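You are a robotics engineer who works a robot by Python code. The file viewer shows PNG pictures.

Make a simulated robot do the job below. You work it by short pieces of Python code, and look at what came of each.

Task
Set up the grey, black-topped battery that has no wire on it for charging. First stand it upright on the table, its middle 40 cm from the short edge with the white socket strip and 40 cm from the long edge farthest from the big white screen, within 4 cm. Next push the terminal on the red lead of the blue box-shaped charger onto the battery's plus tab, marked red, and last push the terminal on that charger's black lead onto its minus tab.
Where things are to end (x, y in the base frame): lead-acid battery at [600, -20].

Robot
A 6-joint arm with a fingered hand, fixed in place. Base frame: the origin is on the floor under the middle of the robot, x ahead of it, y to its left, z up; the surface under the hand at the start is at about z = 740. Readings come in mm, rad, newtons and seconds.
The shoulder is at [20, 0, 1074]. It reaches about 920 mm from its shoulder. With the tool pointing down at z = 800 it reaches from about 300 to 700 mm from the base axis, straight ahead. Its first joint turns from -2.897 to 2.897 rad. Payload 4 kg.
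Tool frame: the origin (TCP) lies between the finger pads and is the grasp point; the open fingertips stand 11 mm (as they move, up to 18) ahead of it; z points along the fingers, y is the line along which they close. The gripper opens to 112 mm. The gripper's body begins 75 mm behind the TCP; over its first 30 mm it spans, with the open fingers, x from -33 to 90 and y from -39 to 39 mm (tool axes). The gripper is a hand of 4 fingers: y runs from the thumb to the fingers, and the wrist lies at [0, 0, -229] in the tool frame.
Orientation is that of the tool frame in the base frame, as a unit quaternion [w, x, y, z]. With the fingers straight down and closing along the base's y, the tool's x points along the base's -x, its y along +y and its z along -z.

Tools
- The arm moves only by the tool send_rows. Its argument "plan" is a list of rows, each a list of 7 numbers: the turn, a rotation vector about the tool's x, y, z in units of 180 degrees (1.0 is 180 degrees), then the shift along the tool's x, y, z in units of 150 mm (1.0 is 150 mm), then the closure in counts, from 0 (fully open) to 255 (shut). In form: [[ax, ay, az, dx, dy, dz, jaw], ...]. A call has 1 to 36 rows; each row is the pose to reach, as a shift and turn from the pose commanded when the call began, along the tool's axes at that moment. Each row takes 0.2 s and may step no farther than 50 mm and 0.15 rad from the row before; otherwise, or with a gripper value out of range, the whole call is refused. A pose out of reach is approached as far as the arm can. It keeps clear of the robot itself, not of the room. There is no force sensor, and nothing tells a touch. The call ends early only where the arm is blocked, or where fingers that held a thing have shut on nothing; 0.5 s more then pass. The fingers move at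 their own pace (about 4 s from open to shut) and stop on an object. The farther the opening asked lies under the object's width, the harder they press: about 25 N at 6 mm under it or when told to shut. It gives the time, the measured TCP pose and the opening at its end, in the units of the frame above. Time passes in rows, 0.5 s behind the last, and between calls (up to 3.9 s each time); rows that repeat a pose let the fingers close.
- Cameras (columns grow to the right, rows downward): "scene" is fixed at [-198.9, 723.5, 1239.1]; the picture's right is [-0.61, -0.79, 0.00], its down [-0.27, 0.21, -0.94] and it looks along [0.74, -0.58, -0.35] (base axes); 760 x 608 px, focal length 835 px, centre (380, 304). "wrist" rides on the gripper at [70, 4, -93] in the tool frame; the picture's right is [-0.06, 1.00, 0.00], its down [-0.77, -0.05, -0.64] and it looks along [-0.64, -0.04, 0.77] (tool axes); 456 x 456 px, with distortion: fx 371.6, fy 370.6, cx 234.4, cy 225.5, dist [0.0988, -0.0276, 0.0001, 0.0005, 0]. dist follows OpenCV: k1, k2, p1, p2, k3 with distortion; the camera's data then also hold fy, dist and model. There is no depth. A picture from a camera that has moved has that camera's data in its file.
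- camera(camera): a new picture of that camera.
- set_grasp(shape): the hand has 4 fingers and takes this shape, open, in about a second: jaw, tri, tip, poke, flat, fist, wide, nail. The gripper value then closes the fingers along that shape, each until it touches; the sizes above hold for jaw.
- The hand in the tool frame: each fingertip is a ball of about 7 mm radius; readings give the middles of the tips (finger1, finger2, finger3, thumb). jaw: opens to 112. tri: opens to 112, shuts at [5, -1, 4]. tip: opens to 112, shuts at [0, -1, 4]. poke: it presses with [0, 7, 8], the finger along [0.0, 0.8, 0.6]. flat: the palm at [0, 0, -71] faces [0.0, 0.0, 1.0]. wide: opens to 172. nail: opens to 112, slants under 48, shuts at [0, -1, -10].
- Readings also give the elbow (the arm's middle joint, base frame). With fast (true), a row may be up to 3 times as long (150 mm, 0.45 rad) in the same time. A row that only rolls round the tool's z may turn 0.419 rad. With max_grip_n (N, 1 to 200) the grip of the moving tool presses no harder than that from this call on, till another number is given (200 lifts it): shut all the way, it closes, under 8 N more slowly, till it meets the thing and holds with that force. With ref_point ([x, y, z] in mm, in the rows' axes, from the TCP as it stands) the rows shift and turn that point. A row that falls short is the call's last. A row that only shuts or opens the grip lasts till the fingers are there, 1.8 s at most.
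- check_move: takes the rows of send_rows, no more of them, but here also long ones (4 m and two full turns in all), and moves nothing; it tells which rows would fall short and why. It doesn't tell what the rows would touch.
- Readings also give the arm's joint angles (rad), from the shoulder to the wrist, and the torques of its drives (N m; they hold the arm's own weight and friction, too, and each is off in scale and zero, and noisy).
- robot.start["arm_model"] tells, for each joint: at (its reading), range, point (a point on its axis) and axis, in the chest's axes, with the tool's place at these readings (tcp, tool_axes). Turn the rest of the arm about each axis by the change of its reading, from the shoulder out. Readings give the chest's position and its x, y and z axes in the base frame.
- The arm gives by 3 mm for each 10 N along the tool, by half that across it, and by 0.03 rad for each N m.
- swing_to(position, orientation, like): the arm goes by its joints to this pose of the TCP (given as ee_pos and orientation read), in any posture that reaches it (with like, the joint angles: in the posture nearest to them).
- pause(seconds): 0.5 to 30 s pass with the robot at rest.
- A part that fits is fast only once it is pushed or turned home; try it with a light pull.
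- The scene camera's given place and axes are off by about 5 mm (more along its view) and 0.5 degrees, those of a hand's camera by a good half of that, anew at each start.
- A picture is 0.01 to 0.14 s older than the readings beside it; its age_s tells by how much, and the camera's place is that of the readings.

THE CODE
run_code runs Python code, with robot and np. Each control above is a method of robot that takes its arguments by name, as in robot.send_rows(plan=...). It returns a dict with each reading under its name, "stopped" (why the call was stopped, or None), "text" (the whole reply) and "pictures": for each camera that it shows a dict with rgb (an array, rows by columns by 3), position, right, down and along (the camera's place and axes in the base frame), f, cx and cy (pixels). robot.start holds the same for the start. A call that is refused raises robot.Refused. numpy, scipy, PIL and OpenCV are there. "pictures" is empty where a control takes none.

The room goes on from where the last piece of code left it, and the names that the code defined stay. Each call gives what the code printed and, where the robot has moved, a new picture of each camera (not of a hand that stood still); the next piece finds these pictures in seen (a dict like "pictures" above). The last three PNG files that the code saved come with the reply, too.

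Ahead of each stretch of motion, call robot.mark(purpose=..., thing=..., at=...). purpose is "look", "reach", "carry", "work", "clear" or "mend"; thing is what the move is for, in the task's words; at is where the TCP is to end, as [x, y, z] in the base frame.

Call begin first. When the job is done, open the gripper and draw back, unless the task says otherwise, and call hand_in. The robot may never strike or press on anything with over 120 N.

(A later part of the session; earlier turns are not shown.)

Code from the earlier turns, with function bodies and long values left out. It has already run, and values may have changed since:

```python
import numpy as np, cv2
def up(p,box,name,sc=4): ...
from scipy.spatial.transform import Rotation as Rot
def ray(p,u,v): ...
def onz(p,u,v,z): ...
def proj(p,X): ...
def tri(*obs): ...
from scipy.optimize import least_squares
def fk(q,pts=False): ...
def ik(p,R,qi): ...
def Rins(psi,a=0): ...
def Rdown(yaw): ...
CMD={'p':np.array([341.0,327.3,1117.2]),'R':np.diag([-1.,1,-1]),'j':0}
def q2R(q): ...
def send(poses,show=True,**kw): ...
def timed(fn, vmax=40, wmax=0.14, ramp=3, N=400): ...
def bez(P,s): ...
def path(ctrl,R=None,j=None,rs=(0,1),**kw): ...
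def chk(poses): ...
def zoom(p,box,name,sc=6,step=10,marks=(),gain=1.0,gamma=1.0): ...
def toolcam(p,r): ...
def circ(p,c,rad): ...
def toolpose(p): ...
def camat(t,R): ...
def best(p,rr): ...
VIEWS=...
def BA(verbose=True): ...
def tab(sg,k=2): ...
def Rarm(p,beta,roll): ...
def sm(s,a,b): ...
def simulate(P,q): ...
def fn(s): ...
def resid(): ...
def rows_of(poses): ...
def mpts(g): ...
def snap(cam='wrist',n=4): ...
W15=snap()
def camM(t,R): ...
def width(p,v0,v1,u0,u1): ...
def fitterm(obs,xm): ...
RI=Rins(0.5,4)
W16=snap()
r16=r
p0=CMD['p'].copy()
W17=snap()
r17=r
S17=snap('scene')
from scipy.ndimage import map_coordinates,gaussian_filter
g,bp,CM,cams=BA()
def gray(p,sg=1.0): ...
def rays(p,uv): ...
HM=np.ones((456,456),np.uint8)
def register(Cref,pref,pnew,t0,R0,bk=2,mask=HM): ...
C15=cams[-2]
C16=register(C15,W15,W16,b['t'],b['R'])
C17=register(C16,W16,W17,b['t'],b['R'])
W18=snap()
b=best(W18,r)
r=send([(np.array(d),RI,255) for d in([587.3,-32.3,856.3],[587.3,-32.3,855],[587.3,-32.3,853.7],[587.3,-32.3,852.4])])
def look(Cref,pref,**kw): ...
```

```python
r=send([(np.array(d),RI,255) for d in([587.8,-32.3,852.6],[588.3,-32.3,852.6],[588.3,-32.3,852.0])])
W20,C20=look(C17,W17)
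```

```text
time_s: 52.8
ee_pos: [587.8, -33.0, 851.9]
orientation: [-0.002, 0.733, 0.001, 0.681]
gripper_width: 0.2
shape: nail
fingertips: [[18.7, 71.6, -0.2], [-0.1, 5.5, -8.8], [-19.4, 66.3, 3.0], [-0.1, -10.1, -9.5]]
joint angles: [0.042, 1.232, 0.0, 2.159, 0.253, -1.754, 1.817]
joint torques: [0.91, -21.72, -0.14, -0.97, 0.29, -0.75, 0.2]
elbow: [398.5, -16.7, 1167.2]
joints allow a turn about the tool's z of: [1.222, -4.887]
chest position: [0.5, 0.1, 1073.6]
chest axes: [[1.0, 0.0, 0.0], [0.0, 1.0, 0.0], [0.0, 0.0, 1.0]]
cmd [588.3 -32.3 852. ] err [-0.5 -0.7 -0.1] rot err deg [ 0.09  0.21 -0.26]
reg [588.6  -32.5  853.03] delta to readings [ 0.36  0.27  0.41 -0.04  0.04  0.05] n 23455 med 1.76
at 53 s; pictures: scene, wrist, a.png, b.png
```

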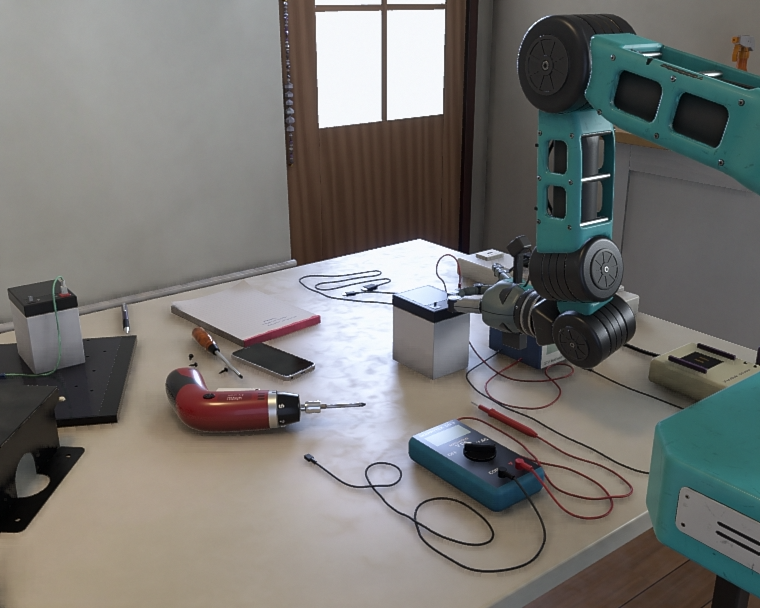

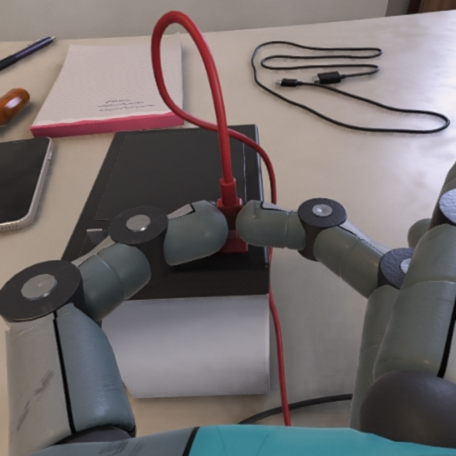

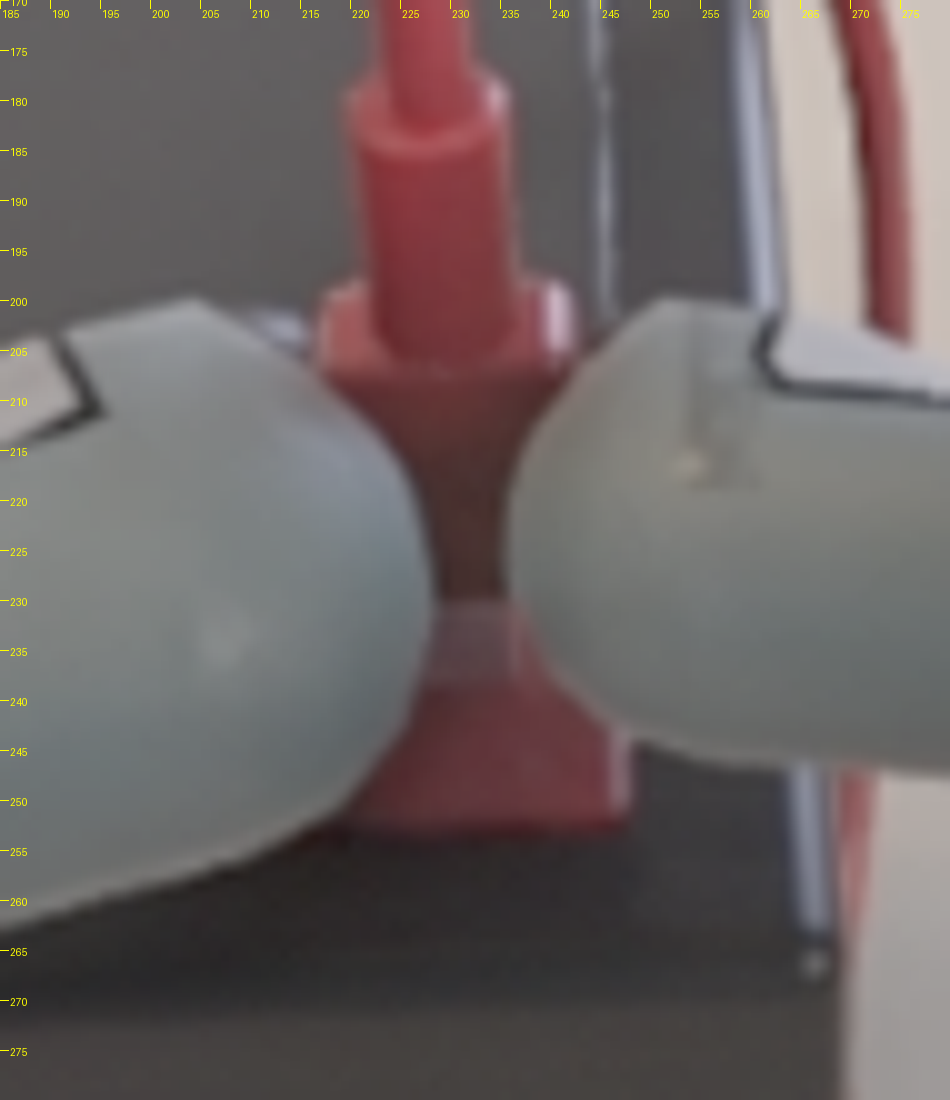

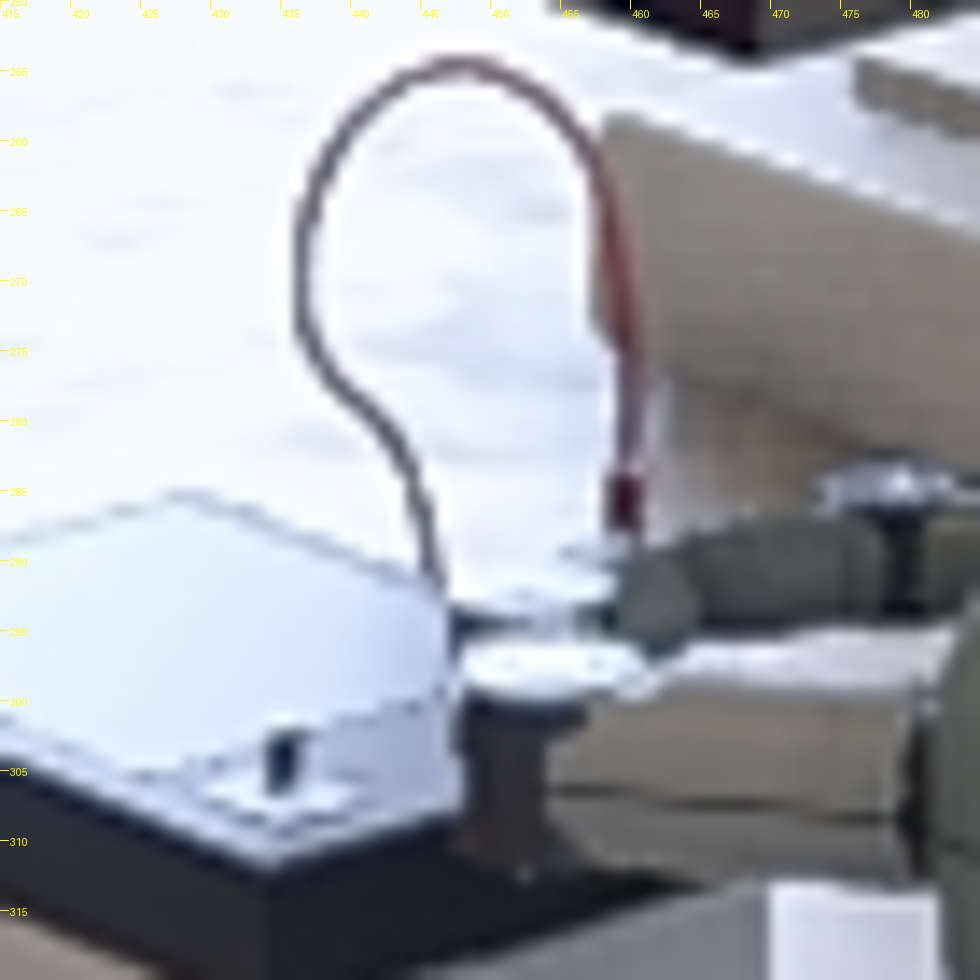

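```python
r=send([(np.array([588.2,-31.8,z]),RI,255) for z in(851,849.5,848,846.5,845,843.5)])
W21,C21=look(C17,W17)
```

```text
time_s: 54.2
ee_pos: [587.8, -30.4, 847.9]
orientation: [-0.003, 0.73, 0.002, 0.684]
gripper_width: 0.2
shape: nail
fingertips: [[18.7, 71.6, -0.2], [-0.1, 5.5, -8.8], [-19.4, 66.3, 3.0], [-0.1, -10.1, -9.5]]
joint angles: [0.04, 1.25, 0.0, 2.147, 0.241, -1.766, 1.806]
joint torques: [2.15, -16.16, -0.19, 0.36, 0.29, 1.87, 0.17]
elbow: [400.3, -13.8, 1163.1]
joints allow a turn about the tool's z of: [1.222, -4.712]
chest position: [0.2, 0.2, 1073.6]
chest axes: [[1.0, 0.0, 0.0003], [0.0, 1.0, -0.0001], [-0.0003, 0.0001, 1.0]]
cmd [588.2 -31.8 843.5] err [-0.4  1.4  4.4] rot err deg [ 0.1  -0.27 -0.1 ]
reg [588.56 -30.84 848.01] delta to readings [ 0.34 -0.92  0.08 -0.06  0.06 -0.  ] n 23013 med 1.9
at 54 s; pictures: scene, wrist, a.png, b.png
```

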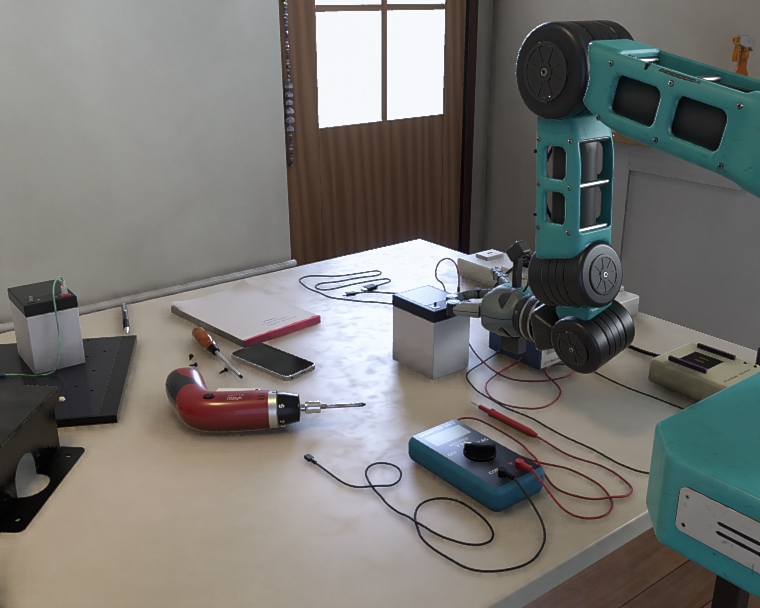

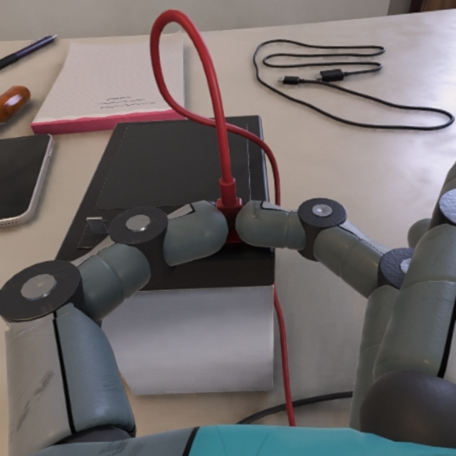

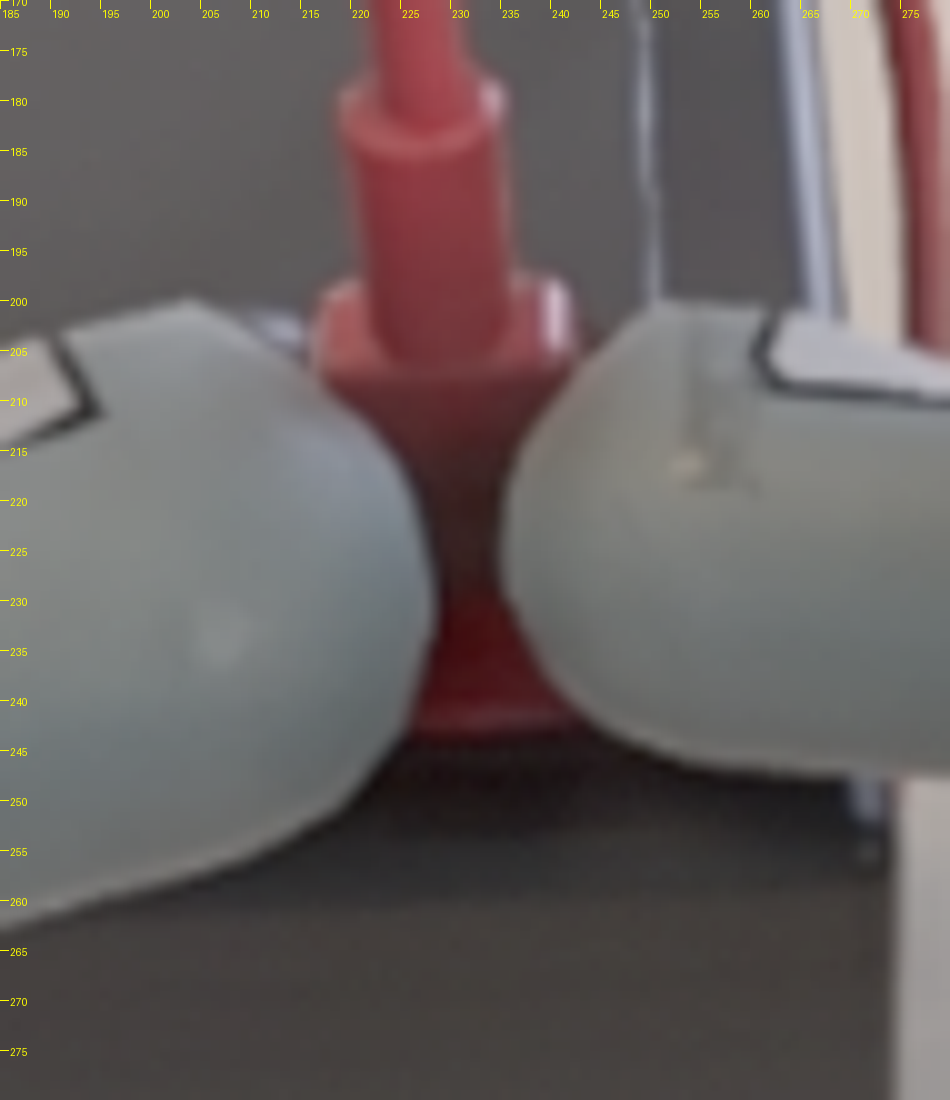

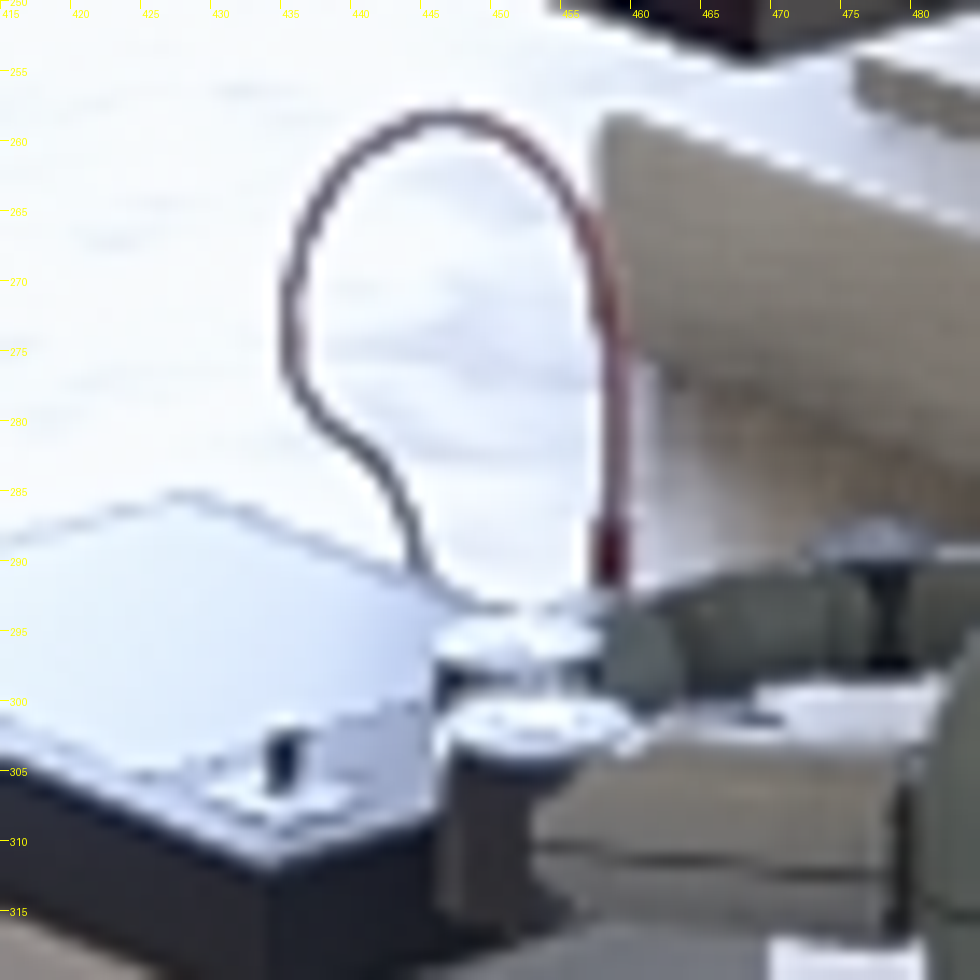

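```python
r=send([(np.array([588.2,-31.8,z]),RI,255) for z in(842,840.5,839.5)])
W22,C22=look(C17,W17)
```

```text
time_s: 55.1
ee_pos: [587.9, -30.5, 847.7]
orientation: [-0.003, 0.728, 0.001, 0.685]
gripper_width: 0.2
shape: nail
fingertips: [[18.7, 71.6, -0.2], [-0.1, 5.5, -8.8], [-19.4, 66.3, 3.0], [-0.1, -10.1, -9.5]]
joint angles: [0.04, 1.253, 0.0, 2.143, 0.243, -1.77, 1.808]
joint torques: [1.93, -11.84, -0.33, 2.07, 0.31, 3.61, 0.15]
elbow: [399.5, -18.0, 1161.5]
joints allow a turn about the tool's z of: [1.222, -4.712]
chest position: [0.1, 0.2, 1073.6]
chest axes: [[1.0, 0.0, 0.0004], [0.0, 1.0, -0.0001], [-0.0004, 0.0001, 1.0]]
cmd [588.2 -31.8 839.5] err [-0.3  1.3  8.2] rot err deg [ 0.18 -0.51 -0.18]
reg [588.68 -30.95 847.83] delta to readings [ 0.24 -0.73  0.81 -0.07  0.05  0.  ] n 22997 med 2.05
at 55 s; pictures: scene, wrist, a.png, b.png
```

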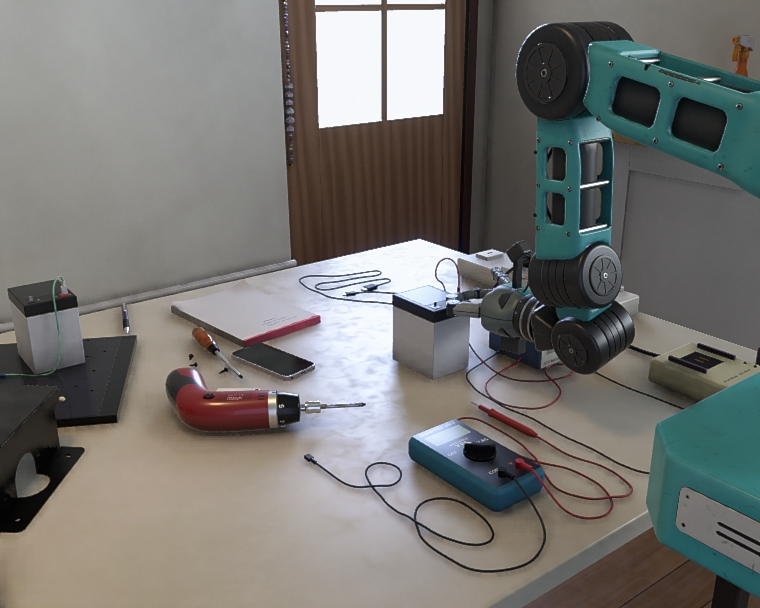

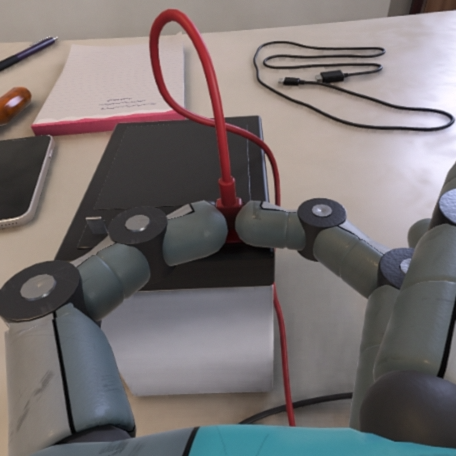

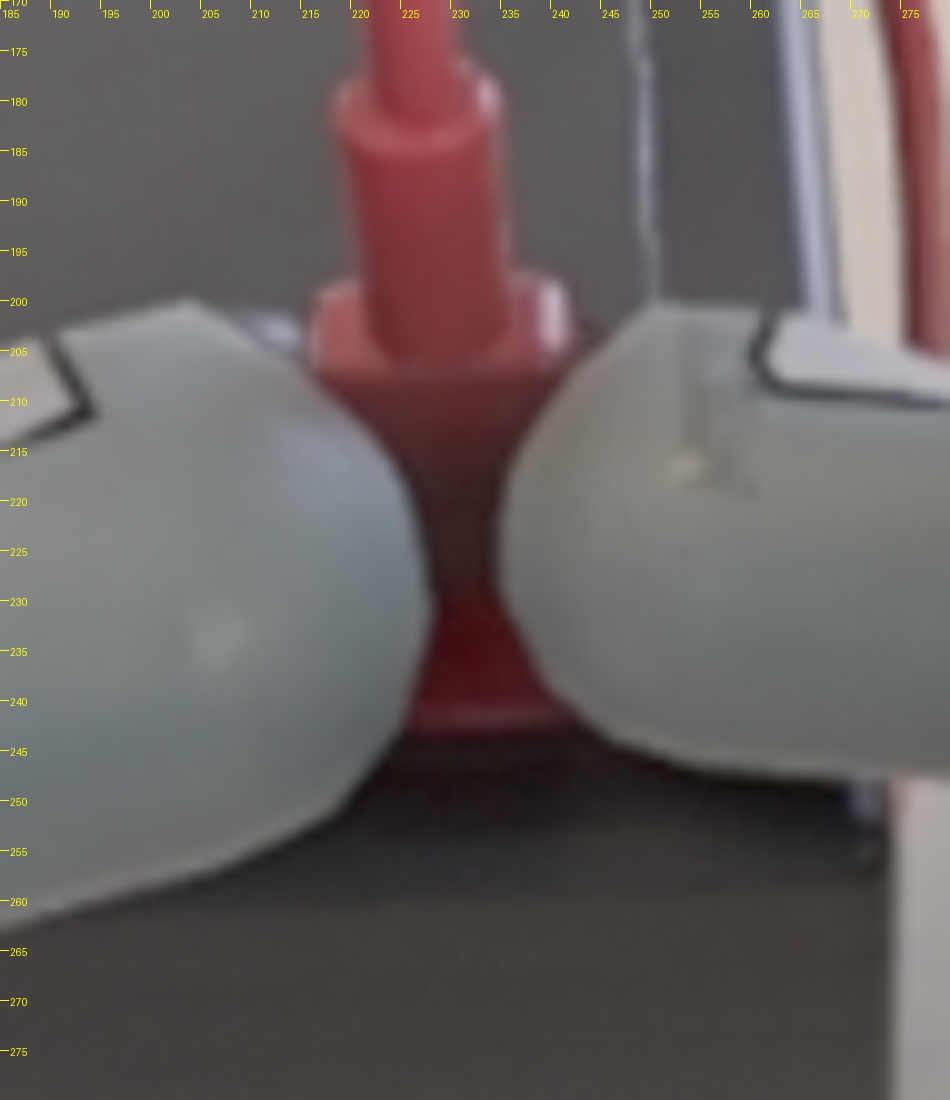

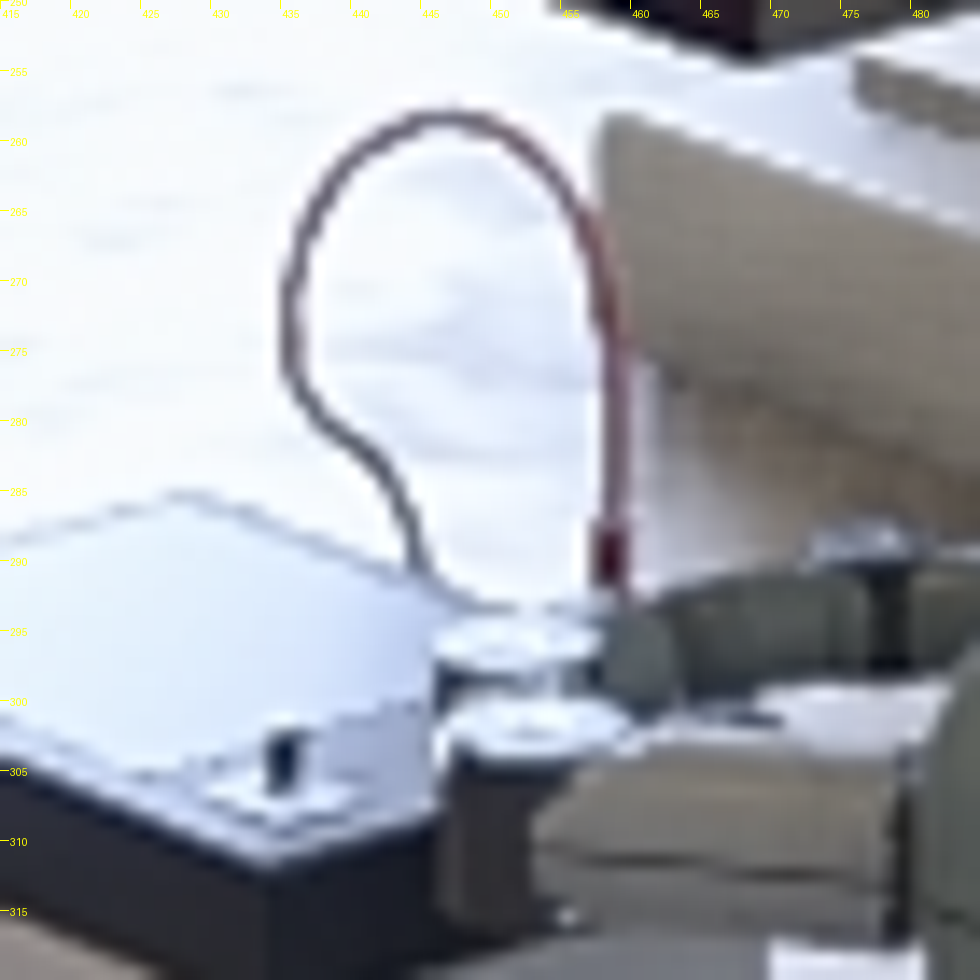

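```python
r=send([(np.array([588.2,y,z]),RI,255) for y,z in((-31.6,843),(-31.2,847),(-31.1,849),(-31.1,850.3))])
W23,C23=look(C17,W17)
```

```text
time_s: 56.0
ee_pos: [588.5, -29.9, 848.9]
orientation: [-0.001, 0.733, 0.001, 0.68]
gripper_width: 0.2
shape: nail
fingertips: [[18.7, 71.6, -0.2], [-0.1, 5.5, -8.8], [-19.4, 66.3, 3.0], [-0.1, -10.1, -9.5]]
joint angles: [0.04, 1.241, 0.0, 2.154, 0.243, -1.754, 1.806]
joint torques: [-0.81, -24.54, -0.33, -1.92, 0.28, -1.51, 0.23]
elbow: [398.9, -12.9, 1163.4]
joints allow a turn about the tool's z of: [1.222, -4.712]
chest position: [0.5, 0.1, 1073.6]
chest axes: [[1.0, 0.0, 0.0], [0.0, 1.0, 0.0], [0.0, 0.0, 1.0]]
cmd [588.2 -31.1 850.3] err [ 0.3  1.2 -1.4] rot err deg [ 0.    0.3  -0.34]
reg [588.26 -31.41 849.29] delta to readings [-0.18 -0.69  0.54  0.02  0.02  0.02] n 23055 med 1.95
at 56 s; pictures: scene, wrist, a.png, b.png
```

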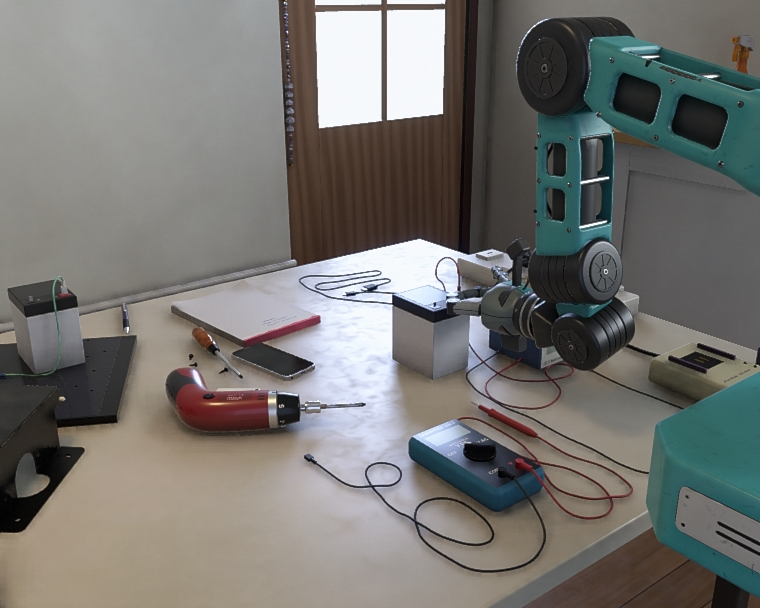

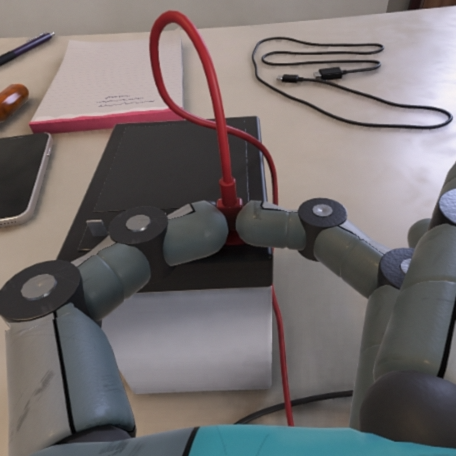

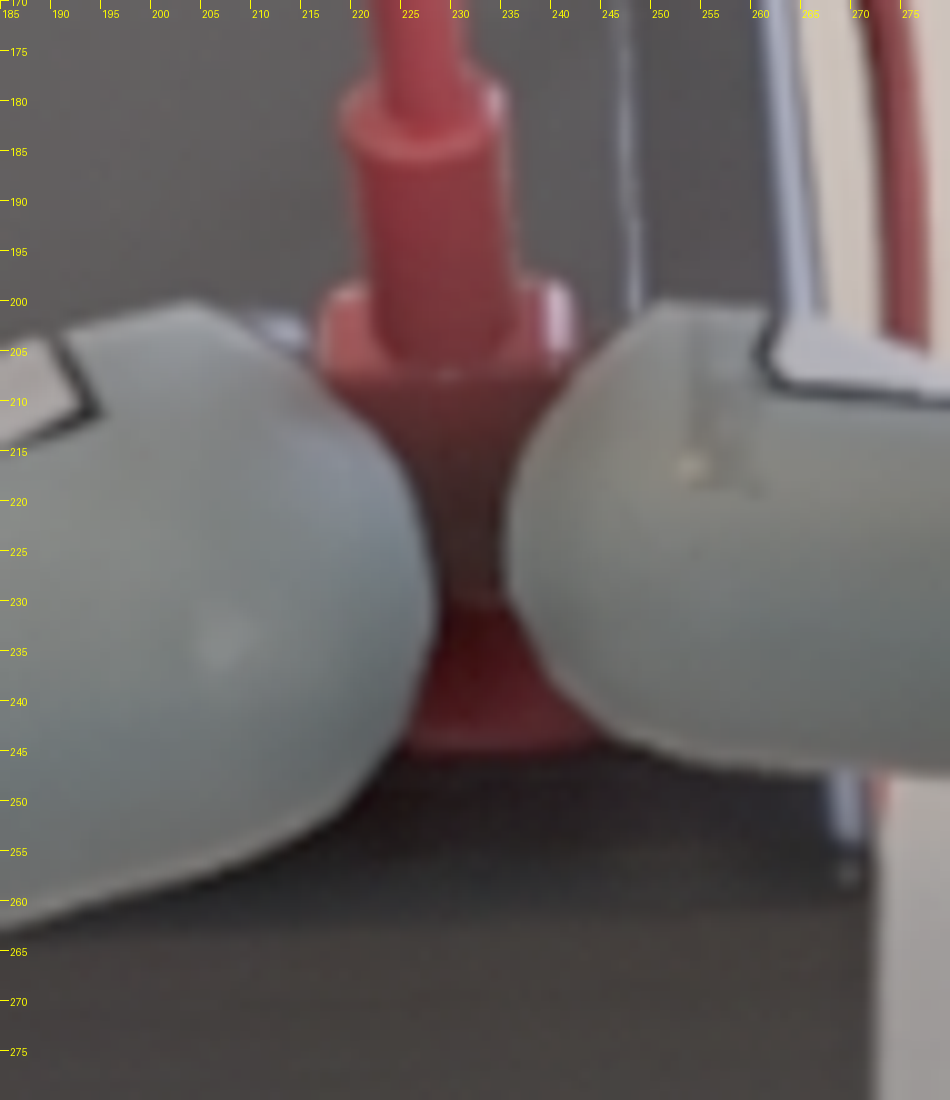

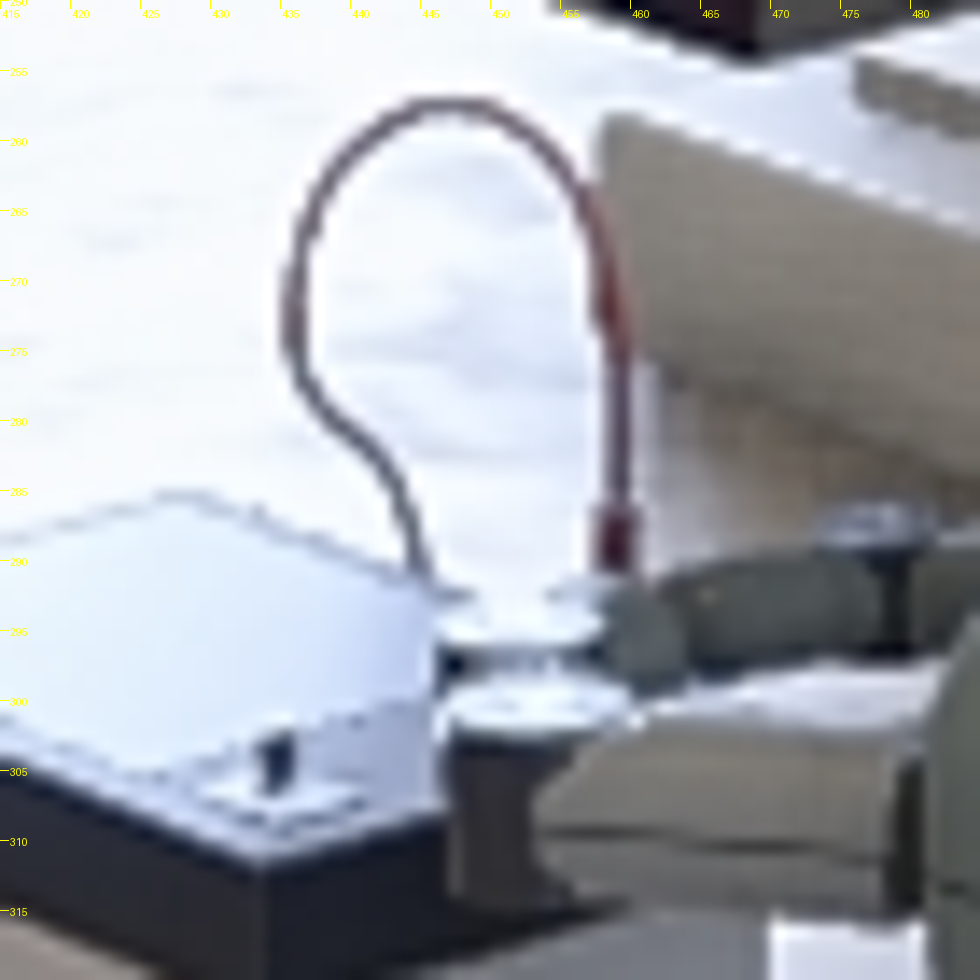

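```python
r=send([(np.array([588.2,-31.3,z]),RI,255) for z in(851,851.6)])
W24,C24=look(C17,W17)
```

```text
time_s: 57.0
ee_pos: [588.1, -31.7, 851.2]
orientation: [-0.001, 0.731, 0.001, 0.682]
gripper_width: 0.2
shape: nail
fingertips: [[18.7, 71.6, -0.2], [-0.1, 5.5, -8.8], [-19.4, 66.3, 3.0], [-0.1, -10.1, -9.5]]
joint angles: [0.04, 1.236, 0.0, 2.155, 0.246, -1.758, 1.808]
joint torques: [0.27, -22.21, -0.35, -0.28, 0.12, -0.66, 0.19]
elbow: [398.2, -11.7, 1168.0]
joints allow a turn about the tool's z of: [1.222, -4.712]
chest position: [0.5, 0.1, 1073.6]
chest axes: [[1.0, 0.0, 0.0], [0.0, 1.0, 0.0], [0.0, 0.0, 1.0]]
cmd [588.2 -31.3 851.6] err [-0.1 -0.4 -0.4] rot err deg [ 0.01 -0.03 -0.34]
reg [588.79 -31.5  851.85] delta to readings [ 0.36 -0.2   0.42 -0.07 -0.03 -0.02] n 23520 med 2.31
at 57 s; pictures: scene, wrist, a.png, b.png
```

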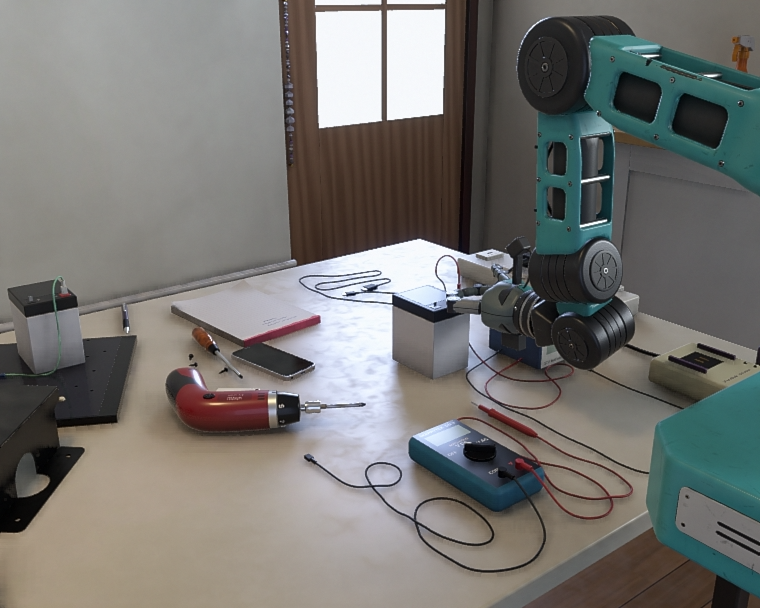

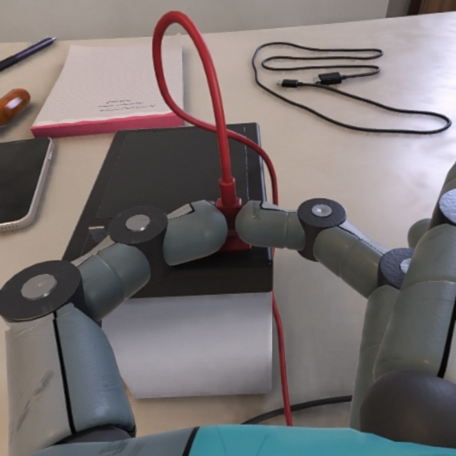

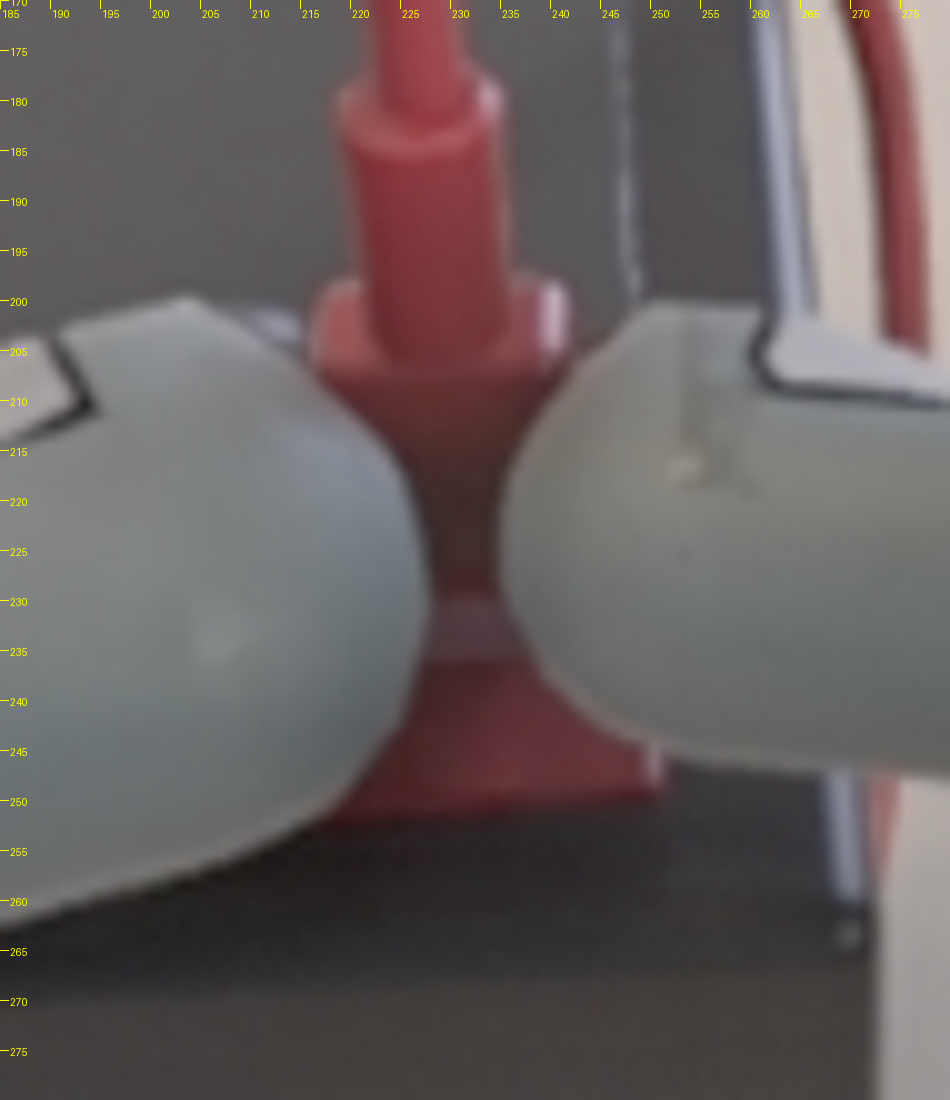

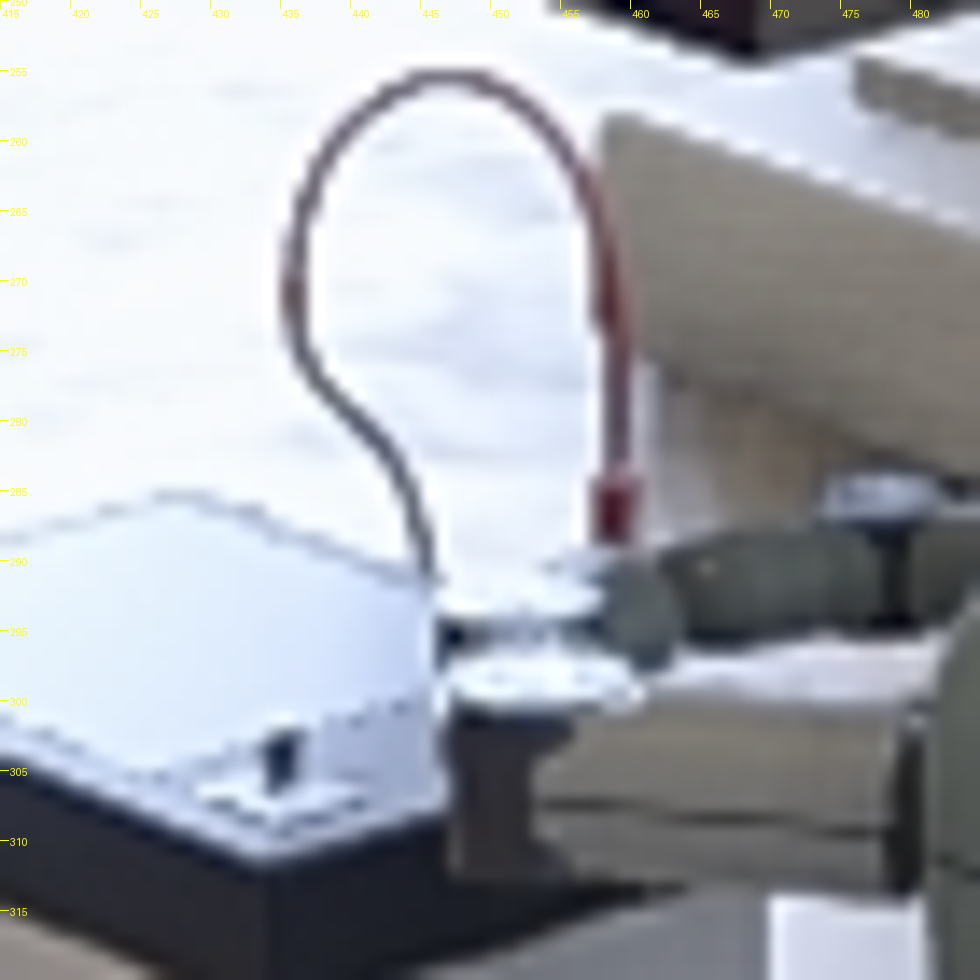

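```python
r=send([(np.array([588.3,-31.3,z]),RI,255) for z in(855,860,864,864,861,858,856,854.3,852.6)])
W25,C25=look(C24,W24)
```

```text
time_s: 59.2
ee_pos: [587.4, -30.9, 852.5]
orientation: [-0.001, 0.732, 0.001, 0.681]
gripper_width: 0.2
shape: nail
fingertips: [[18.7, 71.6, -0.2], [-0.1, 5.5, -8.8], [-19.4, 66.3, 3.0], [-0.1, -10.1, -9.5]]
joint angles: [0.04, 1.232, 0.0, 2.161, 0.241, -1.756, 1.805]
joint torques: [0.33, -21.31, -0.46, -0.05, 0.19, -0.68, 0.18]
elbow: [399.7, -15.3, 1169.5]
joints allow a turn about the tool's z of: [1.222, -4.712]
chest position: [0.5, 0.1, 1073.6]
chest axes: [[1.0, 0.0, 0.0], [0.0, 1.0, 0.0], [0.0, 0.0, 1.0]]
cmd [588.3 -31.3 852.6] err [-0.9  0.4 -0.1] rot err deg [ 0.01  0.13 -0.34]
reg [587.88 -31.04 853.07] delta to readings [ 0.4   0.02  0.88 -0.03 -0.04  0.01] n 24248 med 1.45
at 59 s; pictures: scene, wrist, a.png, b.png
```

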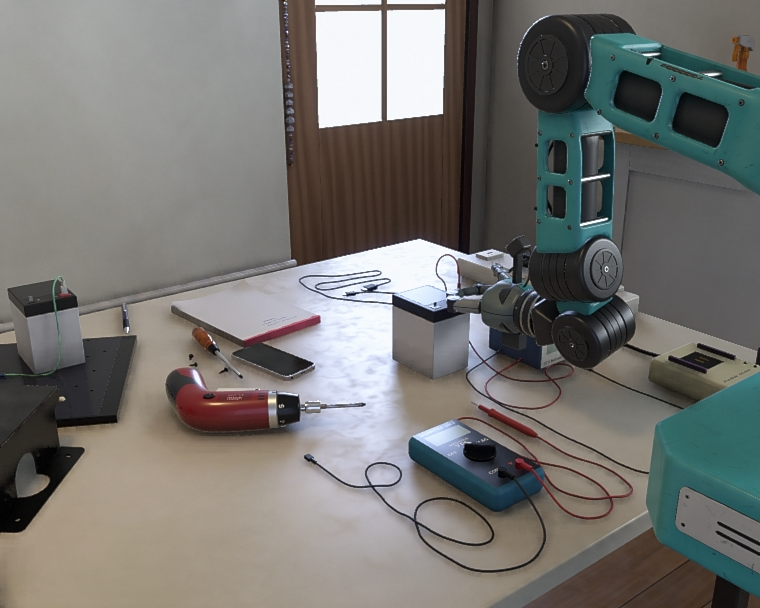

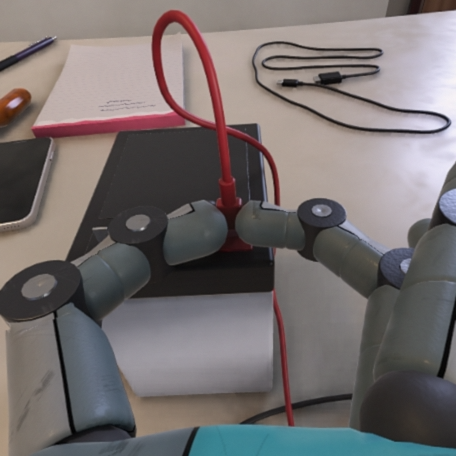

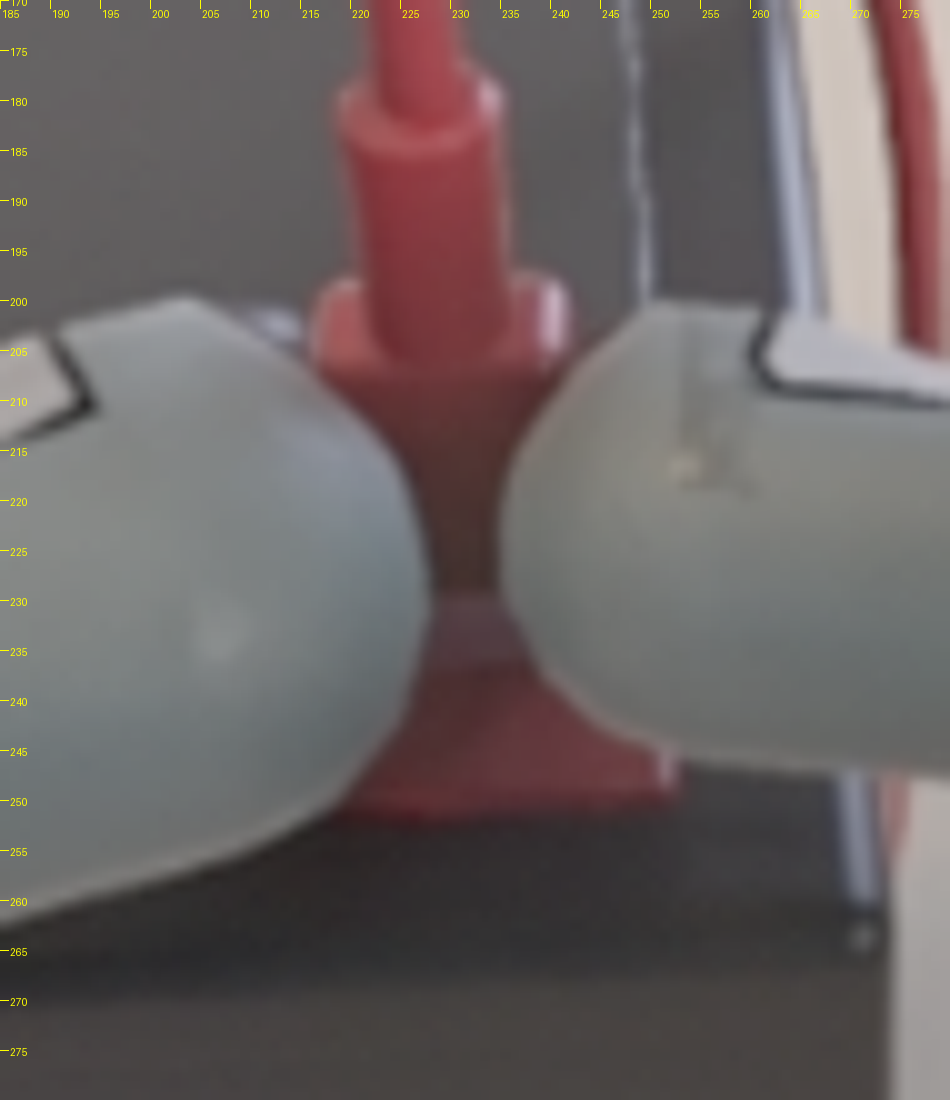

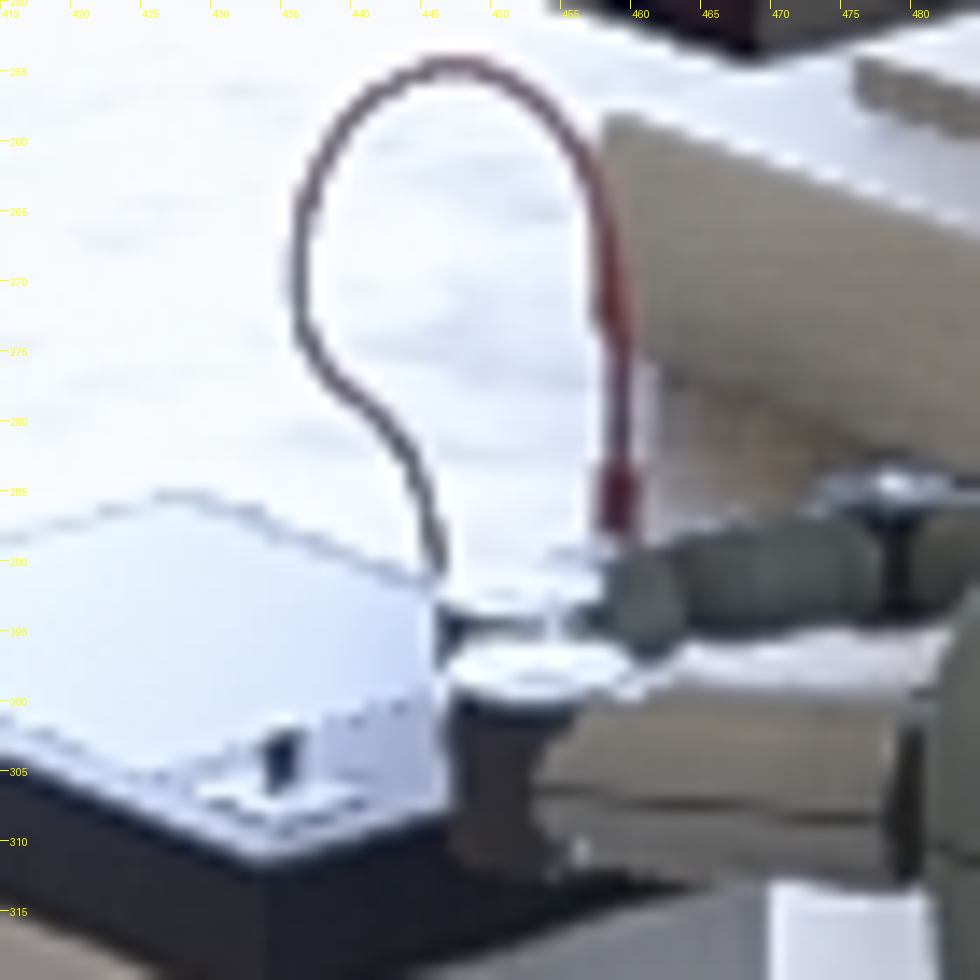

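```python
r=send([(np.array([588.4,-31.2,z]),RI,255) for z in(851,849,847,845,843,841,839.5,839)])
W26,C26=look(C24,W24)
```

```text
time_s: 60.9
ee_pos: [588.3, -29.1, 848.0]
orientation: [-0.003, 0.727, 0.001, 0.686]
gripper_width: 0.2
shape: nail
fingertips: [[18.7, 71.6, -0.2], [-0.1, 5.5, -8.8], [-19.4, 66.3, 3.0], [-0.1, -10.1, -9.5]]
joint angles: [0.04, 1.253, 0.0, 2.142, 0.237, -1.77, 1.803]
joint torques: [-0.86, -10.48, -0.26, 2.95, 0.17, 3.92, 0.1]
elbow: [401.6, -15.6, 1161.1]
joints allow a turn about the tool's z of: [1.222, -4.712]
chest position: [0.1, 0.1, 1073.6]
chest axes: [[1.0, 0.0, 0.0005], [0.0, 1.0, 0.0], [-0.0005, 0.0, 1.0]]
cmd [588.4 -31.2 839. ] err [-0.1  2.1  9. ] rot err deg [ 0.18 -0.68 -0.18]
reg [588.63 -30.57 847.45] delta to readings [-0.29 -0.87 -0.02 -0.06  0.05 -0.03] n 23967 med 1.82
at 61 s; pictures: scene, wrist, a.png, b.png
```

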